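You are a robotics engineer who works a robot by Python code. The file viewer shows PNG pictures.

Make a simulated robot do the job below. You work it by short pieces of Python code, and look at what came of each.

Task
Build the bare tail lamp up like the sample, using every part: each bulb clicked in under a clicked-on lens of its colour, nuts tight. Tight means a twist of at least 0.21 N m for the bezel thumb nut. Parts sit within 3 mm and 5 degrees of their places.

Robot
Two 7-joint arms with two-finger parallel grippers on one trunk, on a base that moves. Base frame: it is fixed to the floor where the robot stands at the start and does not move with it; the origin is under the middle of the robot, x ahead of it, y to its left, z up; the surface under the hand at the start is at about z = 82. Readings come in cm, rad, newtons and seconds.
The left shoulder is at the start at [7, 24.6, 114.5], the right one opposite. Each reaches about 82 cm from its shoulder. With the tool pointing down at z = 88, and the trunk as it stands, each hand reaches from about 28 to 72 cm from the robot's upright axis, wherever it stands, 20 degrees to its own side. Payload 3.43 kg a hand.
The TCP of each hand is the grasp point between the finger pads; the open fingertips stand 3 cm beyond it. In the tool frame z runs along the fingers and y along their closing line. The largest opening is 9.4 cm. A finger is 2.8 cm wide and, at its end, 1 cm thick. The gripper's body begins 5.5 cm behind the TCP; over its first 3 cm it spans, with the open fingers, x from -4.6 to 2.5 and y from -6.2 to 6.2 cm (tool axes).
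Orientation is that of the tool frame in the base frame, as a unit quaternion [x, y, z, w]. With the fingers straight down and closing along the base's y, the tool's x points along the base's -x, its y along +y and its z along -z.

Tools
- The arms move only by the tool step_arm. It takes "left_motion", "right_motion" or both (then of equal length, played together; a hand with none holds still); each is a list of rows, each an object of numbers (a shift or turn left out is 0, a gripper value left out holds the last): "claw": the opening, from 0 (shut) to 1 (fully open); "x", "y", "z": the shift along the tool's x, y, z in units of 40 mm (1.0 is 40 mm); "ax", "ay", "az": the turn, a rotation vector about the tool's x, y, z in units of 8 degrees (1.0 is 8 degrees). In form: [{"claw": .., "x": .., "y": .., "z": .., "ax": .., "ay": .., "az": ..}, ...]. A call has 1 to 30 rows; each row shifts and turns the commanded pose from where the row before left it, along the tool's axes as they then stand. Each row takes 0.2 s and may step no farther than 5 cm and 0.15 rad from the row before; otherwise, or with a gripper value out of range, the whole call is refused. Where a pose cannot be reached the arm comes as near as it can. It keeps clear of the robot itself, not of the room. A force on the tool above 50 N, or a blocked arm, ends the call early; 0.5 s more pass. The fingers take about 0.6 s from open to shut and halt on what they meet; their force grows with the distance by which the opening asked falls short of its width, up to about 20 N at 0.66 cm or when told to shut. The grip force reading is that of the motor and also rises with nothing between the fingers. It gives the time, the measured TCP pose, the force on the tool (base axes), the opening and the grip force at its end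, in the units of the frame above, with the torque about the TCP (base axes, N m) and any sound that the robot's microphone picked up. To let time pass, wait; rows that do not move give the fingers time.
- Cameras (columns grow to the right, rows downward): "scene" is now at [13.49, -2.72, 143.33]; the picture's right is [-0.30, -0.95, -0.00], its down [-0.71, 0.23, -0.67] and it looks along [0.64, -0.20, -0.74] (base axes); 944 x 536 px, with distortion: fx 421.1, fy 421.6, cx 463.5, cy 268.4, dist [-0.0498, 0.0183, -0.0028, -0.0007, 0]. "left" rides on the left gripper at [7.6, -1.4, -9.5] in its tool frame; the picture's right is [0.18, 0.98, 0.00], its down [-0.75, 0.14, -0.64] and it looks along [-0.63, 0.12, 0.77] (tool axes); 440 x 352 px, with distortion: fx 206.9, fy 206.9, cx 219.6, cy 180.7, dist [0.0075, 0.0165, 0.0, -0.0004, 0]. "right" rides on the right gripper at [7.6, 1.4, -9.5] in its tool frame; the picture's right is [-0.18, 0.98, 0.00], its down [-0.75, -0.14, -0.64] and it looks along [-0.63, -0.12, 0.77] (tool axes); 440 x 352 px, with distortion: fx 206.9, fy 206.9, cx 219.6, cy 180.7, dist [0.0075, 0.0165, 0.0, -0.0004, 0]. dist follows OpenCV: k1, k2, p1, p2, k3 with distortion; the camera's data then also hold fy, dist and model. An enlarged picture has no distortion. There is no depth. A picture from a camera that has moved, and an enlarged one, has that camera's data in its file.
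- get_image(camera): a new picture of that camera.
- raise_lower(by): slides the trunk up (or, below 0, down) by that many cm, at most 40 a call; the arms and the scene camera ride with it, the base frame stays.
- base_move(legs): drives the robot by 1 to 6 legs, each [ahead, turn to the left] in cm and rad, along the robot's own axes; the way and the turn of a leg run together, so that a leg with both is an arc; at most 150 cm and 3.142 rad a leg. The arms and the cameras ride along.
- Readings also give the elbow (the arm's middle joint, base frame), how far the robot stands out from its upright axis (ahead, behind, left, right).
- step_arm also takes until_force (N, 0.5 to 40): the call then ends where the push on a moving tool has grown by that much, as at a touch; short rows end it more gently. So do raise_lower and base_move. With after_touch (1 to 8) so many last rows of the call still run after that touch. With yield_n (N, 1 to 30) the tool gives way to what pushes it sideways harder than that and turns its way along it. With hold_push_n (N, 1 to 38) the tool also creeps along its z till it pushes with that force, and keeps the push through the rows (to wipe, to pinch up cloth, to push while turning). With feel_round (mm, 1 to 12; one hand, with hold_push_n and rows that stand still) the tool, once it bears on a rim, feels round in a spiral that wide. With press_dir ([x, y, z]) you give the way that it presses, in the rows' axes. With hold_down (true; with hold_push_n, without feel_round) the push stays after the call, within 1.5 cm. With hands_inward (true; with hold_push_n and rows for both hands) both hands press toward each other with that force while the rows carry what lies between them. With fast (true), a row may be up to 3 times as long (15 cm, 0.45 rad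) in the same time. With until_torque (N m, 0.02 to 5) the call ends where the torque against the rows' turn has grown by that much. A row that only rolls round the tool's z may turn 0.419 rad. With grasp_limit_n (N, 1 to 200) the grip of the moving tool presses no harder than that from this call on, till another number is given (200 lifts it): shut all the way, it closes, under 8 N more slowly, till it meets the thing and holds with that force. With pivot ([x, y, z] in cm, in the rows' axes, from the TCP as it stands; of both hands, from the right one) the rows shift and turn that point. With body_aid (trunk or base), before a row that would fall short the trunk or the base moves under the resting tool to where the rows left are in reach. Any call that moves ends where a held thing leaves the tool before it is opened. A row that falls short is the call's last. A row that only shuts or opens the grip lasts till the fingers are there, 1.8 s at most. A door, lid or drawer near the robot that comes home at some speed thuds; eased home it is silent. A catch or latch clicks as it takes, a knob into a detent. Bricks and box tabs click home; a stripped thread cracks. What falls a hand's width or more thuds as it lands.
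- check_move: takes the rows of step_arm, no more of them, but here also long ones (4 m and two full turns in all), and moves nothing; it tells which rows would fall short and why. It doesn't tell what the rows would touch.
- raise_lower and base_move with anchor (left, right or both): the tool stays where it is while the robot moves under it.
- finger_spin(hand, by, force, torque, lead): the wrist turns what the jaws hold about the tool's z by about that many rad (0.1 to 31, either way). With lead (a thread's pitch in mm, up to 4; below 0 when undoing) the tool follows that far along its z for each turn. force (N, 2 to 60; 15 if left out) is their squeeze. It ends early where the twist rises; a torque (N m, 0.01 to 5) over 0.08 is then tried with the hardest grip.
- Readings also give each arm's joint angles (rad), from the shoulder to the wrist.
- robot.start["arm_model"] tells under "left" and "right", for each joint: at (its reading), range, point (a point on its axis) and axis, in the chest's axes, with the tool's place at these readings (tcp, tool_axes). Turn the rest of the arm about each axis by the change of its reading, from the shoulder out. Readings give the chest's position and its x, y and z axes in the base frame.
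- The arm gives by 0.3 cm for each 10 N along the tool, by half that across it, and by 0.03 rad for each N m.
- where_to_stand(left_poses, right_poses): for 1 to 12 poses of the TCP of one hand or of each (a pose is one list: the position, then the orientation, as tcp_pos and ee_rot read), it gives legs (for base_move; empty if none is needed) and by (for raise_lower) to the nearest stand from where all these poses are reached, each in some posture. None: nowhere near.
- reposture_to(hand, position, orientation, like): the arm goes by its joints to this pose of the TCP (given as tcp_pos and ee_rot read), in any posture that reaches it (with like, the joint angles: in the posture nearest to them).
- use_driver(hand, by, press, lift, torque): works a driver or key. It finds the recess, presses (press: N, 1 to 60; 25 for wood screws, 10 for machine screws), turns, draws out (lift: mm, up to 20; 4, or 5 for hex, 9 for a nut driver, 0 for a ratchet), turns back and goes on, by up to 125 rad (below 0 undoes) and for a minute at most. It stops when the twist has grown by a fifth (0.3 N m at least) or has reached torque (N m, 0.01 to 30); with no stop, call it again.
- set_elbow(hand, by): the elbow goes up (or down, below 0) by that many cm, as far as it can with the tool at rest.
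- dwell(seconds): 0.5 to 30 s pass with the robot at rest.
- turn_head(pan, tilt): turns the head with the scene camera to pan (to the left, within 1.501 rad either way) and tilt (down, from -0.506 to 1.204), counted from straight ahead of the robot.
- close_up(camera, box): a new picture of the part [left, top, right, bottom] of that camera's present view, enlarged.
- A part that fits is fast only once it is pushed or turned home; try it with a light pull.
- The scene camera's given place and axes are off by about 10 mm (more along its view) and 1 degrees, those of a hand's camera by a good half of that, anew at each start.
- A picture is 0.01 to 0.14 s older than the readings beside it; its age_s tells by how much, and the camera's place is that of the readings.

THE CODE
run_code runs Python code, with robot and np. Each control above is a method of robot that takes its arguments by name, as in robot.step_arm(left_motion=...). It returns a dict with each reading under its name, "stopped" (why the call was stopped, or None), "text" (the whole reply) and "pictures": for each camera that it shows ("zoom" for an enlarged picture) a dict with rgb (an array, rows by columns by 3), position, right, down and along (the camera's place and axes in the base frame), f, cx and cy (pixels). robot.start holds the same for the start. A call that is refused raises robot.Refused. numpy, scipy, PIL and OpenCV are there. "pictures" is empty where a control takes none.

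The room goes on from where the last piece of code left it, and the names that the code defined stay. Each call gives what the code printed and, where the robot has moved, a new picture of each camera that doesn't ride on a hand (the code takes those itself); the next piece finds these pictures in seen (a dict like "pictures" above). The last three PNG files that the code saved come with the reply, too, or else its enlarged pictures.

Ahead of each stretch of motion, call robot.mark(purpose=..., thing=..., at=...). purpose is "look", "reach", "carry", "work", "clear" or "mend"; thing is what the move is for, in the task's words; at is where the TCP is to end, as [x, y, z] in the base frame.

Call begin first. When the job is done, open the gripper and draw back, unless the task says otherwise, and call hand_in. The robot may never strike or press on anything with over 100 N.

Request:
begin()

```text
The code runs in /workdir/runs/start0.
t: 0.0
left_tcp_pos: [54.62, -3.85, 114.6]
left_ee_rot: [0.0, 1.0, 0.0, 0.0]
left_force: [-0.7, -0.3, 0.2]
left_moment: [0.03, -0.04, 0.03]
left_grip_width: 9.41
left_grip_force: 0.2
left_joint angles: [2.398, -0.244, 0.637, 0.908, 0.304, -1.808, 1.216]
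left_elbow: [27.51, 15.96, 133.27]
right_tcp_pos: [33.26, -47.3, 115.85]
right_ee_rot: [0.0, 1.0, 0.0, -0.001]
right_force: [0.3, -0.6, 0.2]
right_moment: [0.02, 0.01, 0.04]
right_grip_width: 9.42
right_grip_force: 0.1
right_joint angles: [2.96, -0.213, -0.892, 1.943, 0.724, -1.499, -0.534]
right_elbow: [14.08, -20.73, 142.75]
trunk travel left (down, up): [-72.5, 11.5]
robot x, y, heading: [0.1, 0.01, -0.002]
stands out: [60.3, 27.2, 31.2, 53.5]
chest position: [-0.03, -0.02, 114.44]
chest axes: [[1.0, 0.0, -0.0001], [0.0, 1.0, 0.0001], [0.0001, -0.0001, 1.0]]
head pan, tilt: [-0.309, 0.836]
at 0 s; pictures: scene
```

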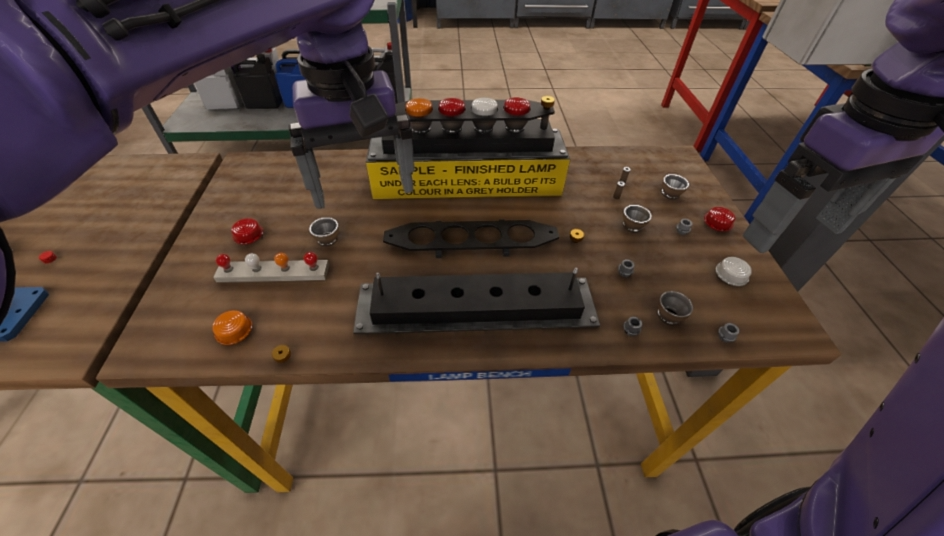

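```python
from PIL import Image
import cv2, json
print(robot.start.keys())
print({k:v for k,v in robot.start['pictures']['scene'].items() if k!='rgb'})
print(robot.start['arm_model'])
def cu(cam,box,name):
    r=robot.close_up(camera=cam,box=box)
    p=r['pictures']['zoom']
    Image.fromarray(p['rgb']).save(name)
    return p
z1=cu('scene',[360,80,580,210],'a1.png')
z2=cu('scene',[340,200,620,350],'a2.png')
z3=cu('scene',[590,150,780,360],'a3.png')
print({k:v for k,v in z1.items() if k!='rgb'}, z1['rgb'].shape)
```

```text
dict_keys(['stopped', 'text', 't', 'left_tcp_pos', 'left_ee_rot', 'left_force', 'left_moment', 'left_grip_width', 'left_grip_force', 'left_joint angles', 'left_elbow', 'right_tcp_pos', 'right_ee_rot', 'right_force', 'right_moment', 'right_grip_width', 'right_grip_force', 'right_joint angles', 'right_elbow', 'trunk travel left (down, up)', 'robot x, y, heading', 'stands out', 'chest position', 'chest axes', 'head pan, tilt', 'pictures', 'arm_model'])
{'position': array([ 13.49,  -2.72, 143.33]), 'right': array([-3.040e-01, -9.527e-01, -1.000e-04]), 'down': array([-0.7075,  0.2258, -0.6697]), 'along': array([ 0.638 , -0.2035, -0.7427]), 'f': 421.1, 'cx': 463.5, 'cy': 268.4, 'fy': 421.6, 'dist': array([-0.0498,  0.0183, -0.0028, -0.0007,  0.    ]), 'model': 'radial', 'age_s': 0.032}
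{'left': {'at': [2.39808, -0.24435, 0.6367, 0.90809, 0.30334, -1.80851, 1.21667], 'range': [[-1.15192, 2.96706], [-0.40143, 2.56563], [-2.56563, 2.56563], [0.03491, 2.51327], [-2.86234, 2.86234], [-2.86234, 2.86234], [-3.00197, 3.00197]], 'point': [[6.99, 17.72, 0.01], [6.99, 24.65, 0.0], [12.69, 22.54, 6.21], [27.46, 15.93, 18.76], [36.59, 9.96, 20.84], [54.65, -3.77, 19.18], [54.65, -3.78, 13.68]], 'axis': [[0.0, -1.0, 0.0001], [-0.7362, 0.0001, 0.6767], [-0.6566, 0.2419, -0.7144], [0.5694, 0.7801, -0.2592], [-0.7939, 0.6037, 0.0728], [-0.8125, -0.3002, 0.4998], [-0.0007, 0.0005, 1.0]], 'slides': [False, False, False, False, False, False, False], 'tcp': [54.66, -3.78, 0.18], 'tool_axes': [[-1.0, -0.0002, -0.0007], [-0.0002, 1.0, -0.0005], [0.0007, -0.0005, -1.0]]}, 'right': {'at': [2.96008, -0.21241, -0.89239, 1.94203, 0.72379, -1.49889, -0.53407], 'range': [[-1.15192, 2.96706], [-0.40143, 2.56563], [-2.56563, 2.56563], [0.03491, 2.51327], [-2.86234, 2.86234], [-2.86234, 2.86234], [-3.00197, 3.00197]], 'point': [[6.99, -17.69, 0.01], [6.99, -24.61, 0.01], [8.52, -22.78, 8.36], [14.01, -20.76, 27.99], [20.96, -29.4, 27.45], [33.22, -47.27, 20.54], [33.22, -47.28, 15.04]], 'axis': [[0.0, -1.0, 0.0001], [0.9836, 0.0, -0.1804], [0.1764, 0.211, 0.9614], [0.7419, 0.6134, -0.2707], [0.5388, -0.7857, -0.3037], [-0.4407, -0.7454, -0.5001], [0.0002, -0.0002, -1.0]], 'slides': [False, False, False, False, False, False, False], 'tcp': [33.22, -47.28, 1.54], 'tool_axes': [[-1.0, 0.0, -0.0002], [0.0, 1.0, -0.0002], [0.0002, -0.0002, -1.0]]}}
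{'position': array([ 13.49,  -2.72, 143.33]), 'right': array([-3.040e-01, -9.527e-01, -1.000e-04]), 'down': array([-0.7075,  0.2258, -0.6697]), 'along': array([ 0.638 , -0.2035, -0.7427]), 'f': 1716.0, 'cx': 444.5, 'cy': 773.4, 'age_s': 0.032} (536, 944, 3)
at 0 s; pictures: a1.png, a2.png, a3.png
```

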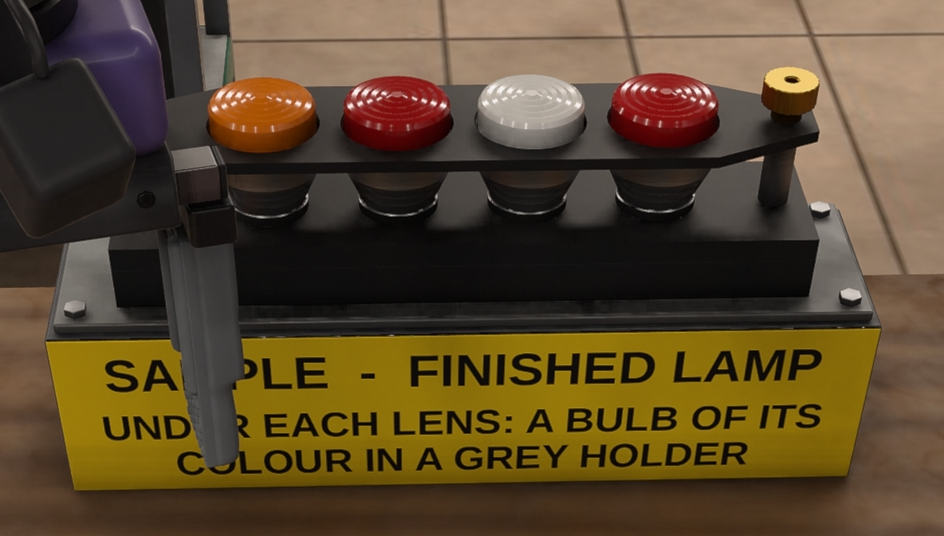

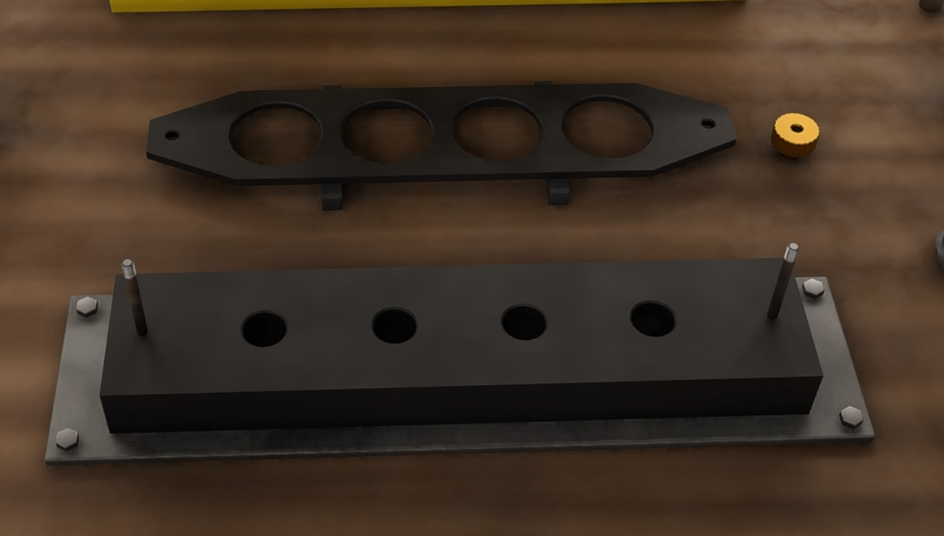

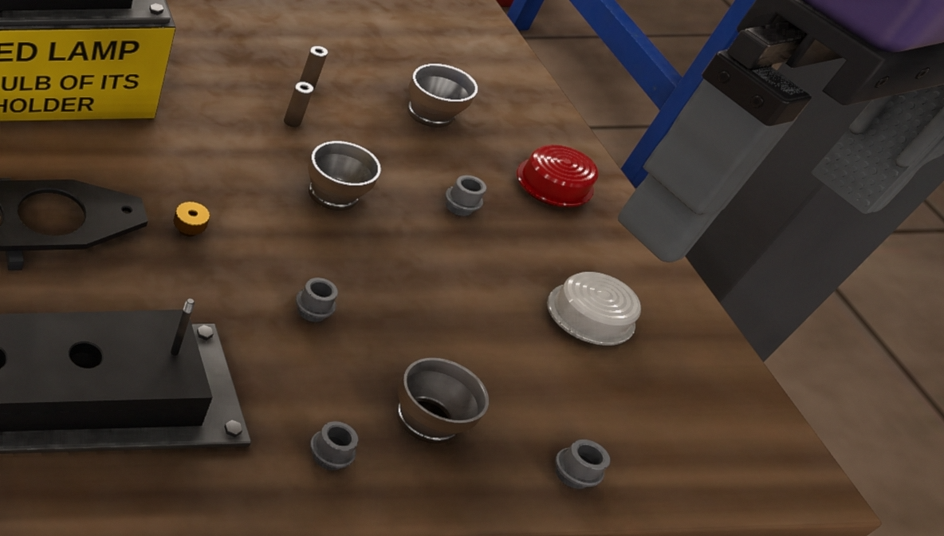

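```python
z4=cu('scene',[190,200,360,375],'a1.png')
z5=cu('scene',[200,235,345,305],'a2.png')
z6=cu('scene',[600,280,760,360],'a3.png')
```

```text
at 0 s; pictures: a1.png, a2.png, a3.png
```

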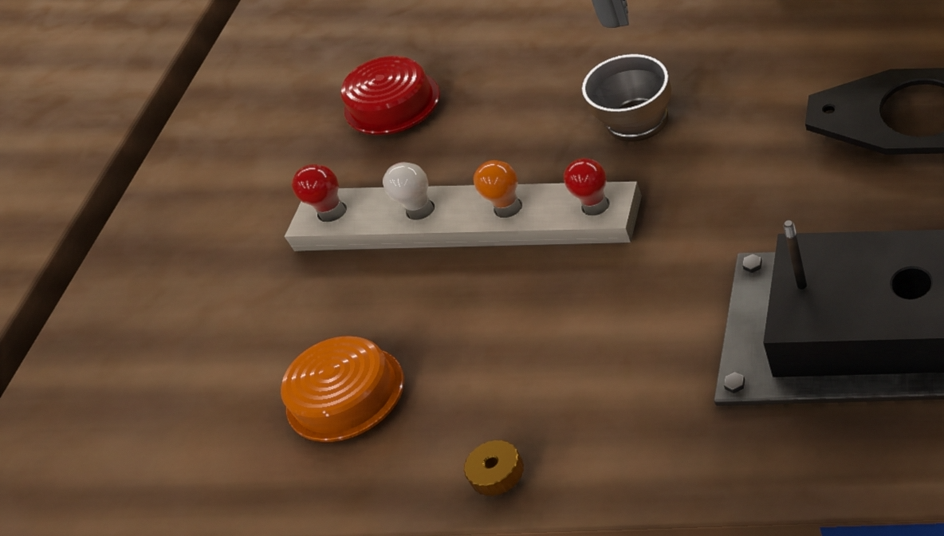

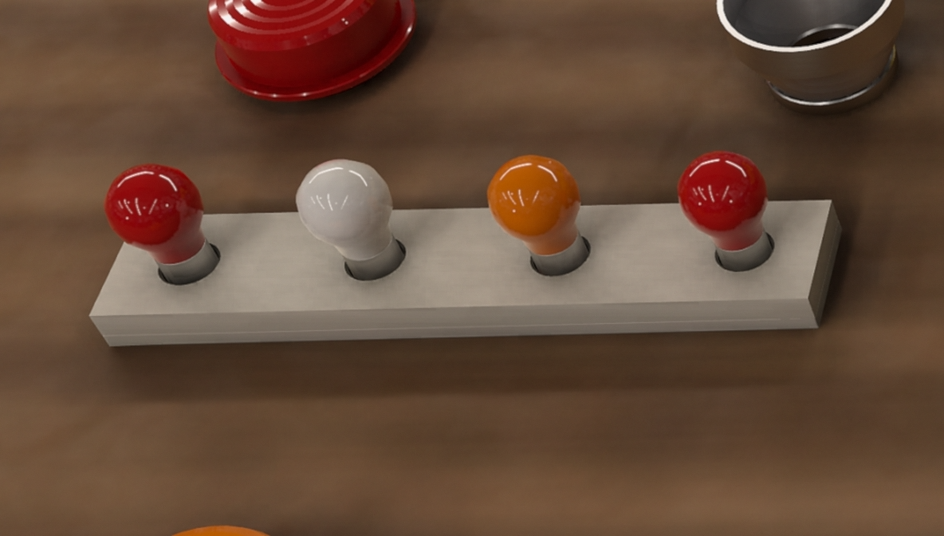

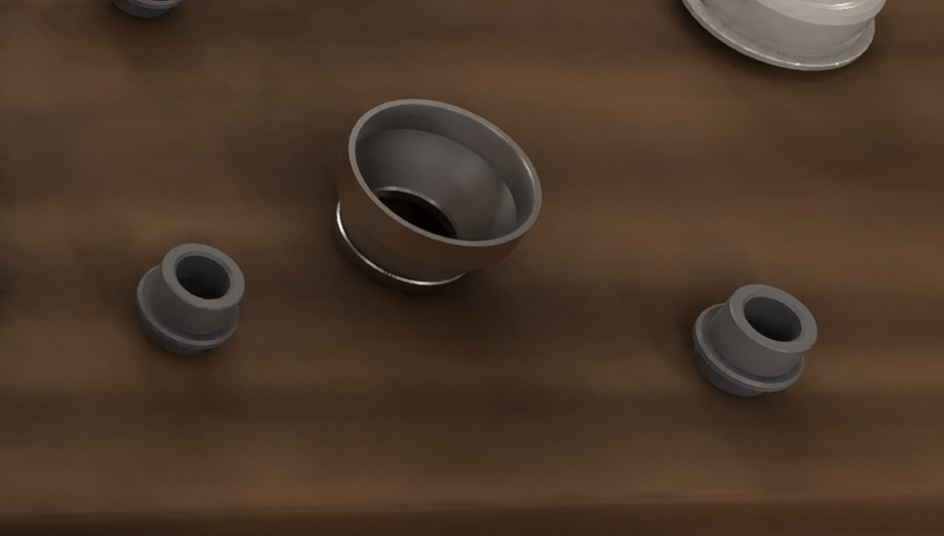

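```python
def gi(cam,name):
    r=robot.get_image(camera=cam)
    p=r['pictures'][cam]
    Image.fromarray(p['rgb']).resize((p['rgb'].shape[1]*2,p['rgb'].shape[0]*2),Image.LANCZOS).save(name) if cam!='scene' else Image.fromarray(p['rgb']).save(name)
    return p
L0=gi('left','a1.png'); R0=gi('right','a2.png')
z7=cu('scene',[480,85,580,155],'a3.png')
print({k:v for k,v in L0.items() if k!='rgb'})
print({k:v for k,v in R0.items() if k!='rgb'})
```

```text
{'position': array([ 47.08,  -5.27, 124.2 ]), 'right': array([-0.1844,  0.9829, -0.    ]), 'down': array([0.7526, 0.1412, 0.6431]), 'along': array([ 0.6321,  0.1186, -0.7658]), 'f': 206.9, 'cx': 219.6, 'cy': 180.7, 'fy': 206.9, 'dist': array([ 0.0075,  0.0165,  0.    , -0.0004,  0.    ]), 'model': 'radial', 'age_s': 0.036}
{'position': array([ 25.68, -45.89, 125.59]), 'right': array([ 0.1846,  0.9828, -0.0011]), 'down': array([ 0.7538, -0.1409,  0.6418]), 'along': array([ 0.6306, -0.1193, -0.7668]), 'f': 206.9, 'cx': 219.6, 'cy': 180.7, 'fy': 206.9, 'dist': array([ 0.0075,  0.0165,  0.    , -0.0004,  0.    ]), 'model': 'radial', 'age_s': 0.036}
at 0 s; pictures: a1.png, a2.png, a3.png
```

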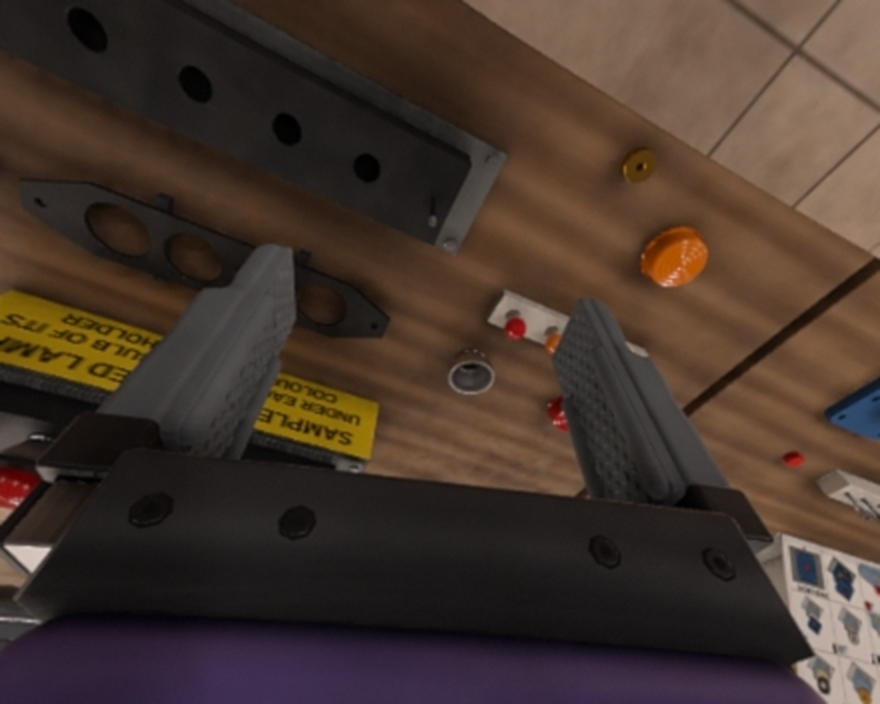

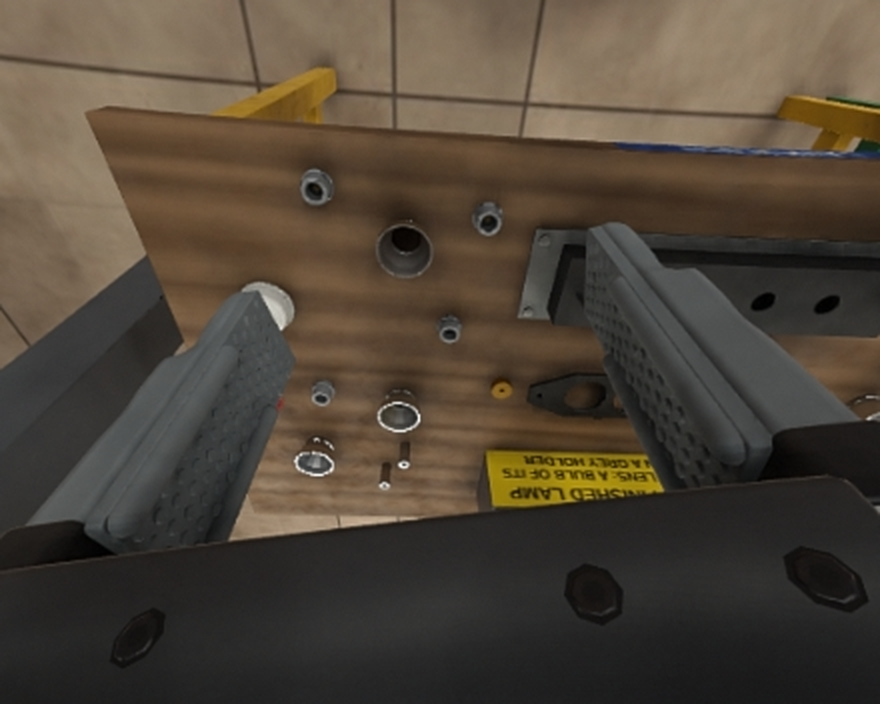

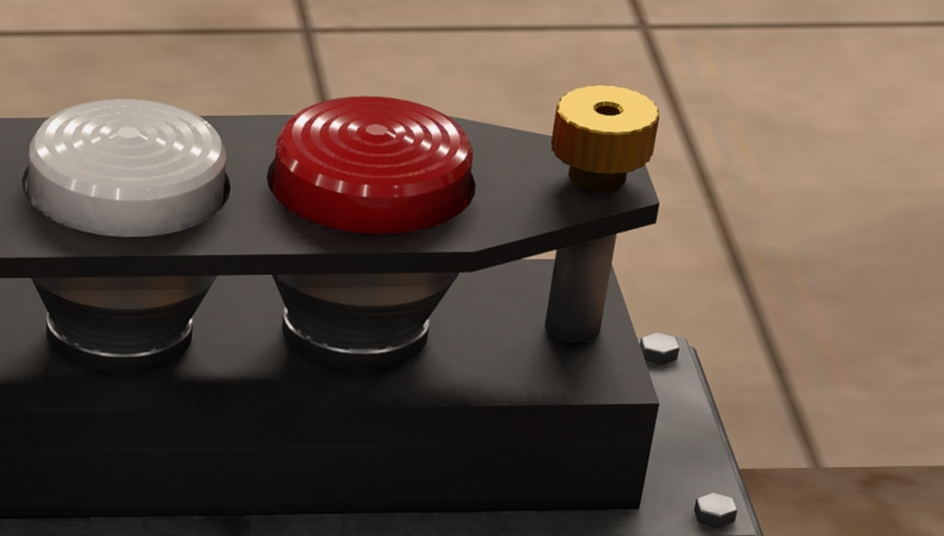

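```python
def ray(p,u,v):
    x=(u-p['cx'])/p['f']; y=(v-p['cy'])/p.get('fy',p['f'])
    if 'dist' in p:
        K=np.array([[p['f'],0,p['cx']],[0,p.get('fy',p['f']),p['cy']],[0,0,1]])
        x,y=cv2.undistortPoints(np.array([[[u,v]]],float),K,np.array(p['dist']))[0,0]
    d=np.array(p['right'])*x+np.array(p['down'])*y+np.array(p['along'])
    return np.array(p['position']),d/np.linalg.norm(d)
def onz(p,u,v,z):
    o,d=ray(p,u,v); return o+d*(z-o[2])/d[2]
def proj(p,X):
    X=np.atleast_2d(np.array(X,float))-np.array(p['position'])
    c=np.stack([X@np.array(p['right']),X@np.array(p['down']),X@np.array(p['along'])],1)
    K=np.array([[p['f'],0,p['cx']],[0,p.get('fy',p['f']),p['cy']],[0,0,1]])
    d=np.array(p.get('dist',np.zeros(5)),float)
    return cv2.projectPoints(c,np.zeros(3),np.zeros(3),K,d)[0][:,0,:]
def tri(obs):
    A=np.zeros((3,3));b=np.zeros(3);R=[]
    for p,u,v in obs:
        o,d=ray(p,u,v);M=np.eye(3)-np.outer(d,d);A+=M;b+=M@o;R.append((M,o))
    X=np.linalg.solve(A,b)
    return X,[round(float(np.linalg.norm(M@(X-o))),3) for M,o in R]
np.set_printoptions(precision=3,suppress=True,linewidth=150)
S0=robot.start['pictures']['scene']
za=cu('scene',[600,155,740,245],'a1.png')
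zb=cu('right',[135,75,265,179],'a2.png')
zc=cu('left',[210,120,340,224],'a3.png')
print(za['f'],zb['f'],zb['rgb'].shape)
```

```text
2459.8 700.4 (351, 440, 3)
at 0 s; pictures: a1.png, a2.png, a3.png
```

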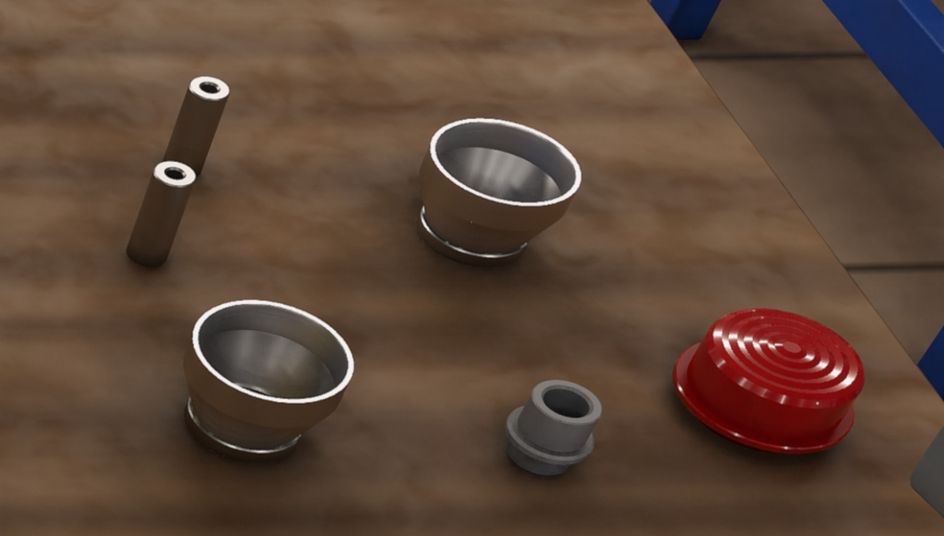

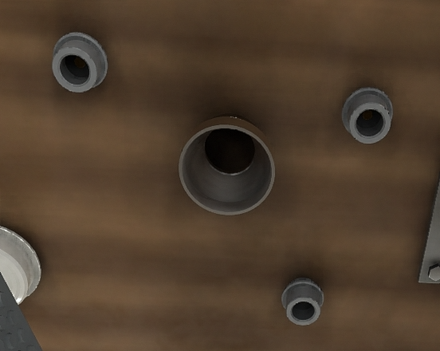

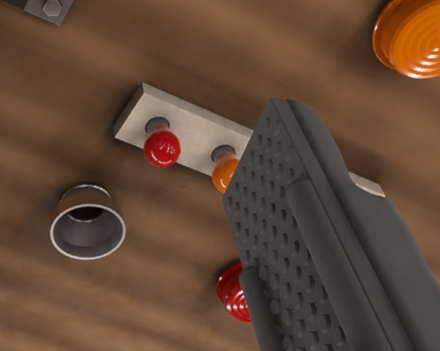

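```python
import time, pickle
def big(cam,box,scale=5):
    # stitch close-ups into one pinhole picture
    W,H=(944,536) if cam=='scene' else (440,352)
    f0=421.1 if cam=='scene' else 206.9
    tw,th=W/scale,H/scale
    l,t,r,b=box
    nx=max(1,int(np.ceil((r-l)/(tw*0.92)))); ny=max(1,int(np.ceil((b-t)/(th*0.92))))
    xs=np.linspace(l,max(l,r-tw),nx) if nx>1 else [max(0,min(W-tw,(l+r-tw)/2))]
    ys=np.linspace(t,max(t,b-th),ny) if ny>1 else [max(0,min(H-th,(t+b-th)/2))]
    tiles=[]
    for y in ys:
        for x in xs:
            p=robot.close_up(camera=cam,box=[int(round(x)),int(round(y)),min(W,int(round(x+tw))),min(H,int(round(y+th)))])['pictures']['zoom']
            tiles.append(p)
    F=f0*scale
    xmin=min((0-p['cx'])/p['f'] for p in tiles); xmax=max((p['rgb'].shape[1]-1-p['cx'])/p['f'] for p in tiles)
    ymin=min((0-p['cy'])/p['f'] for p in tiles); ymax=max((p['rgb'].shape[0]-1-p['cy'])/p['f'] for p in tiles)
    cx=-xmin*F; cy=-ymin*F; w=int((xmax-xmin)*F); h=int((ymax-ymin)*F)
    out=np.zeros((h,w,3),np.uint8)
    for p in tiles:
        s=F/p['f']
        M=np.array([[s,0,cx-s*p['cx']],[0,s,cy-s*p['cy']]])
        im=cv2.warpAffine(p['rgb'],M,(w,h),flags=cv2.INTER_CUBIC,borderMode=cv2.BORDER_REPLICATE)
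        m=cv2.warpAffine(np.ones(p['rgb'].shape[:2],np.uint8),M,(w,h),flags=cv2.INTER_NEAREST)
        out[m>0]=im[m>0]
    q={k:tiles[0][k] for k in ['position','right','down','along']}
    q.update(rgb=out,f=F,cx=cx,cy=cy,cam=cam)
    return q
t0=time.time()
BS=big('scene',[195,85,770,375],6)
print(time.time()-t0,BS['rgb'].shape)
BL=big('left',[0,0,380,240],5)
BR=big('right',[100,70,440,265],5)
print(time.time()-t0,BL['rgb'].shape,BR['rgb'].shape)
Image.fromarray(BS['rgb']).save('BS.png');Image.fromarray(BL['rgb']).save('BL.png');Image.fromarray(BR['rgb']).save('BR.png')
```

```text
38.0997531414032 (1788, 3533, 3)
68.75416970252991 (1190, 1874, 3) (972, 1679, 3)
at 0 s; pictures: BL.png, BR.png
```

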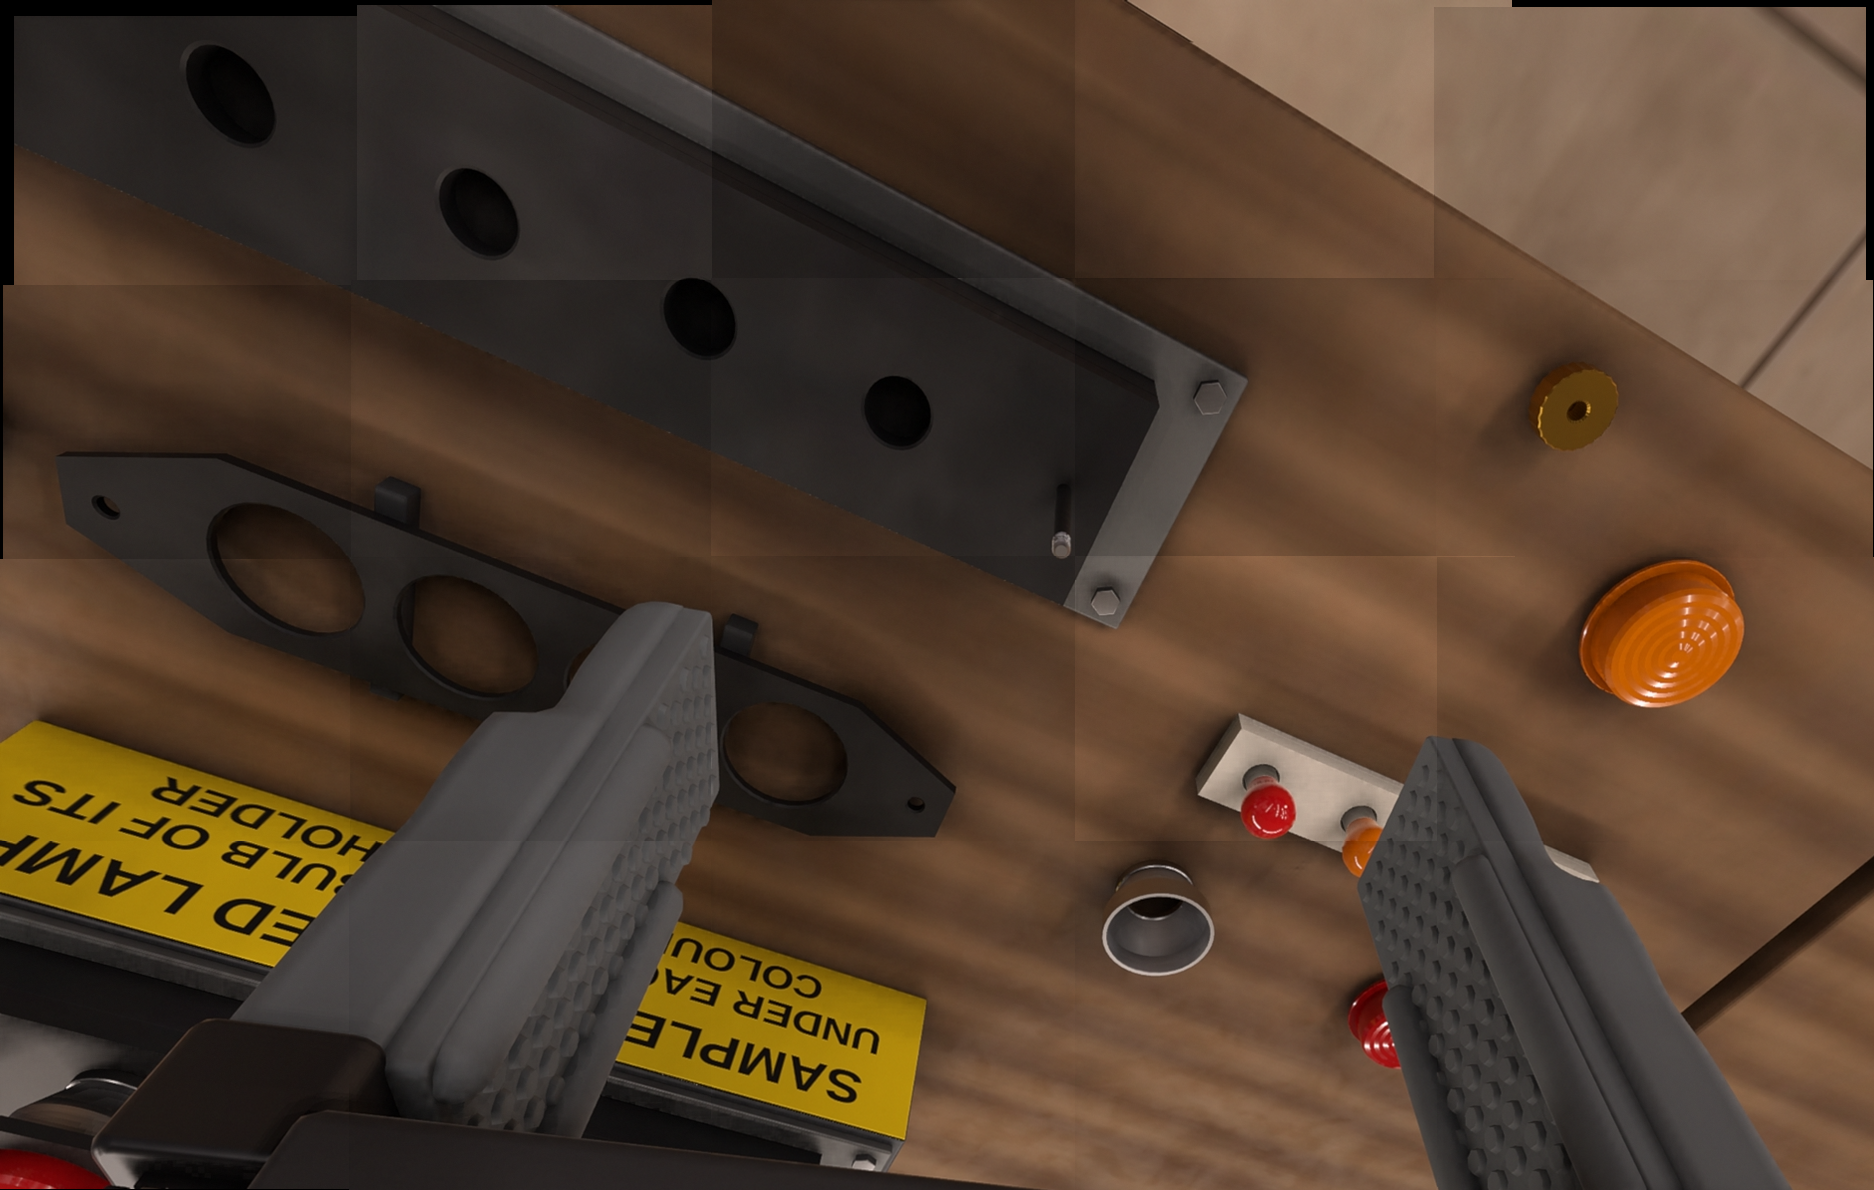

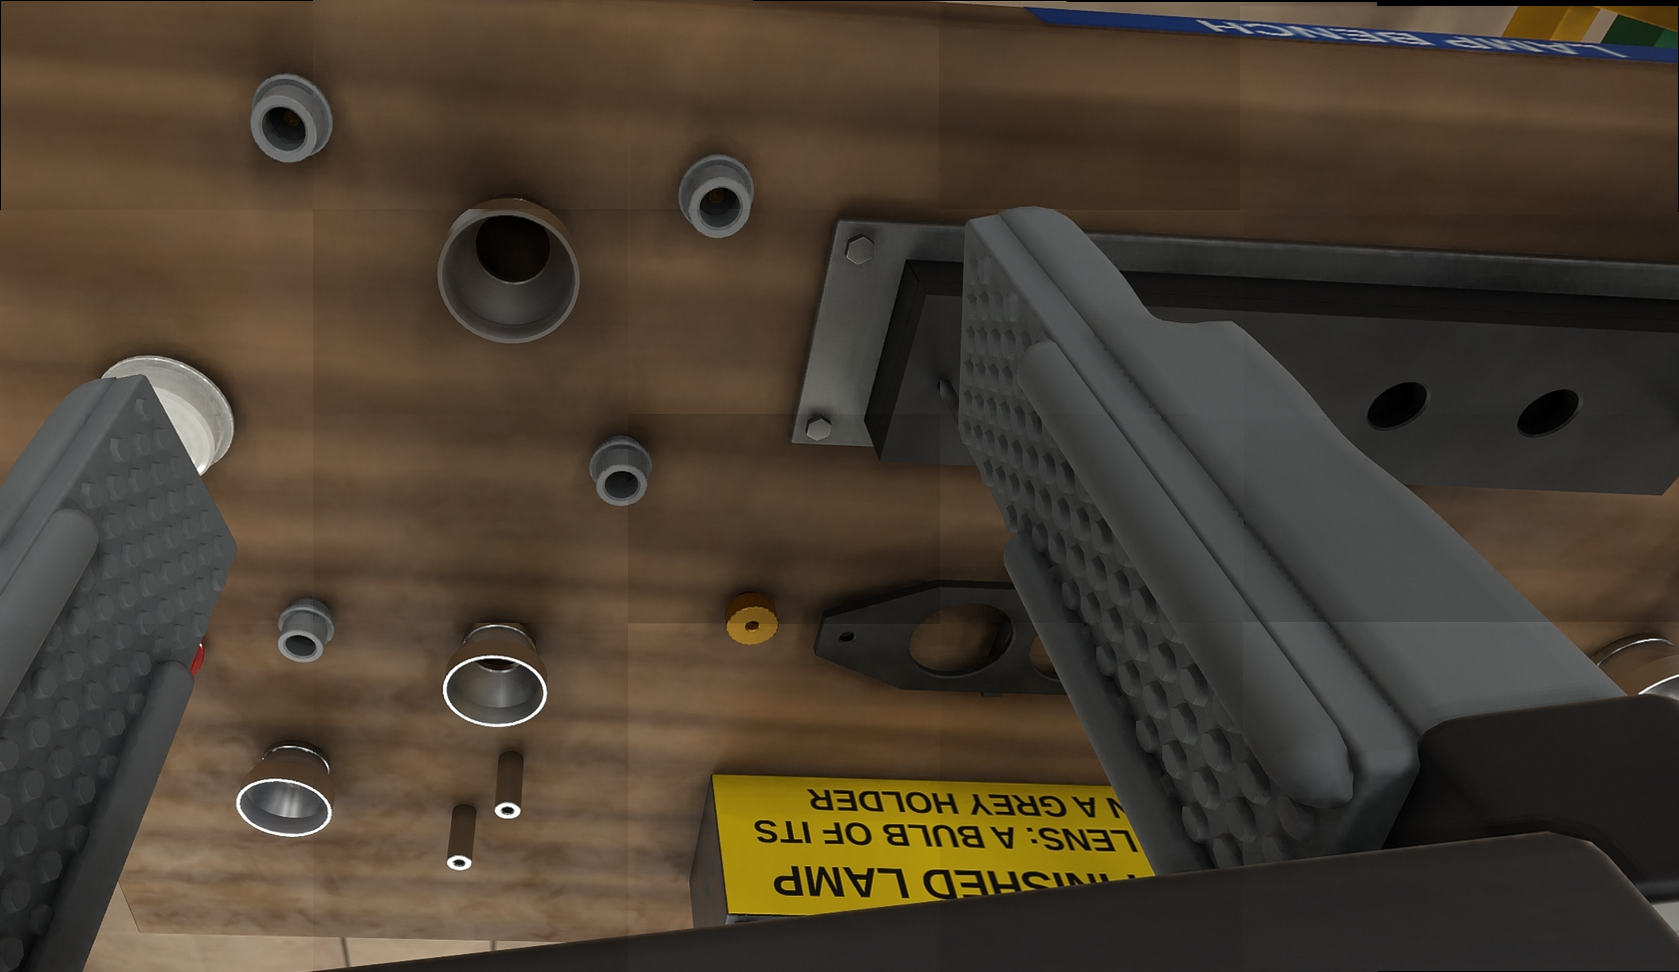

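```python
Image.fromarray(BS['rgb'][400:1788,0:1800]).save('a1.png')
Image.fromarray(BS['rgb'][400:1788,1733:3533]).save('a2.png')
```

```text
at 0 s; pictures: a1.png, a2.png
```

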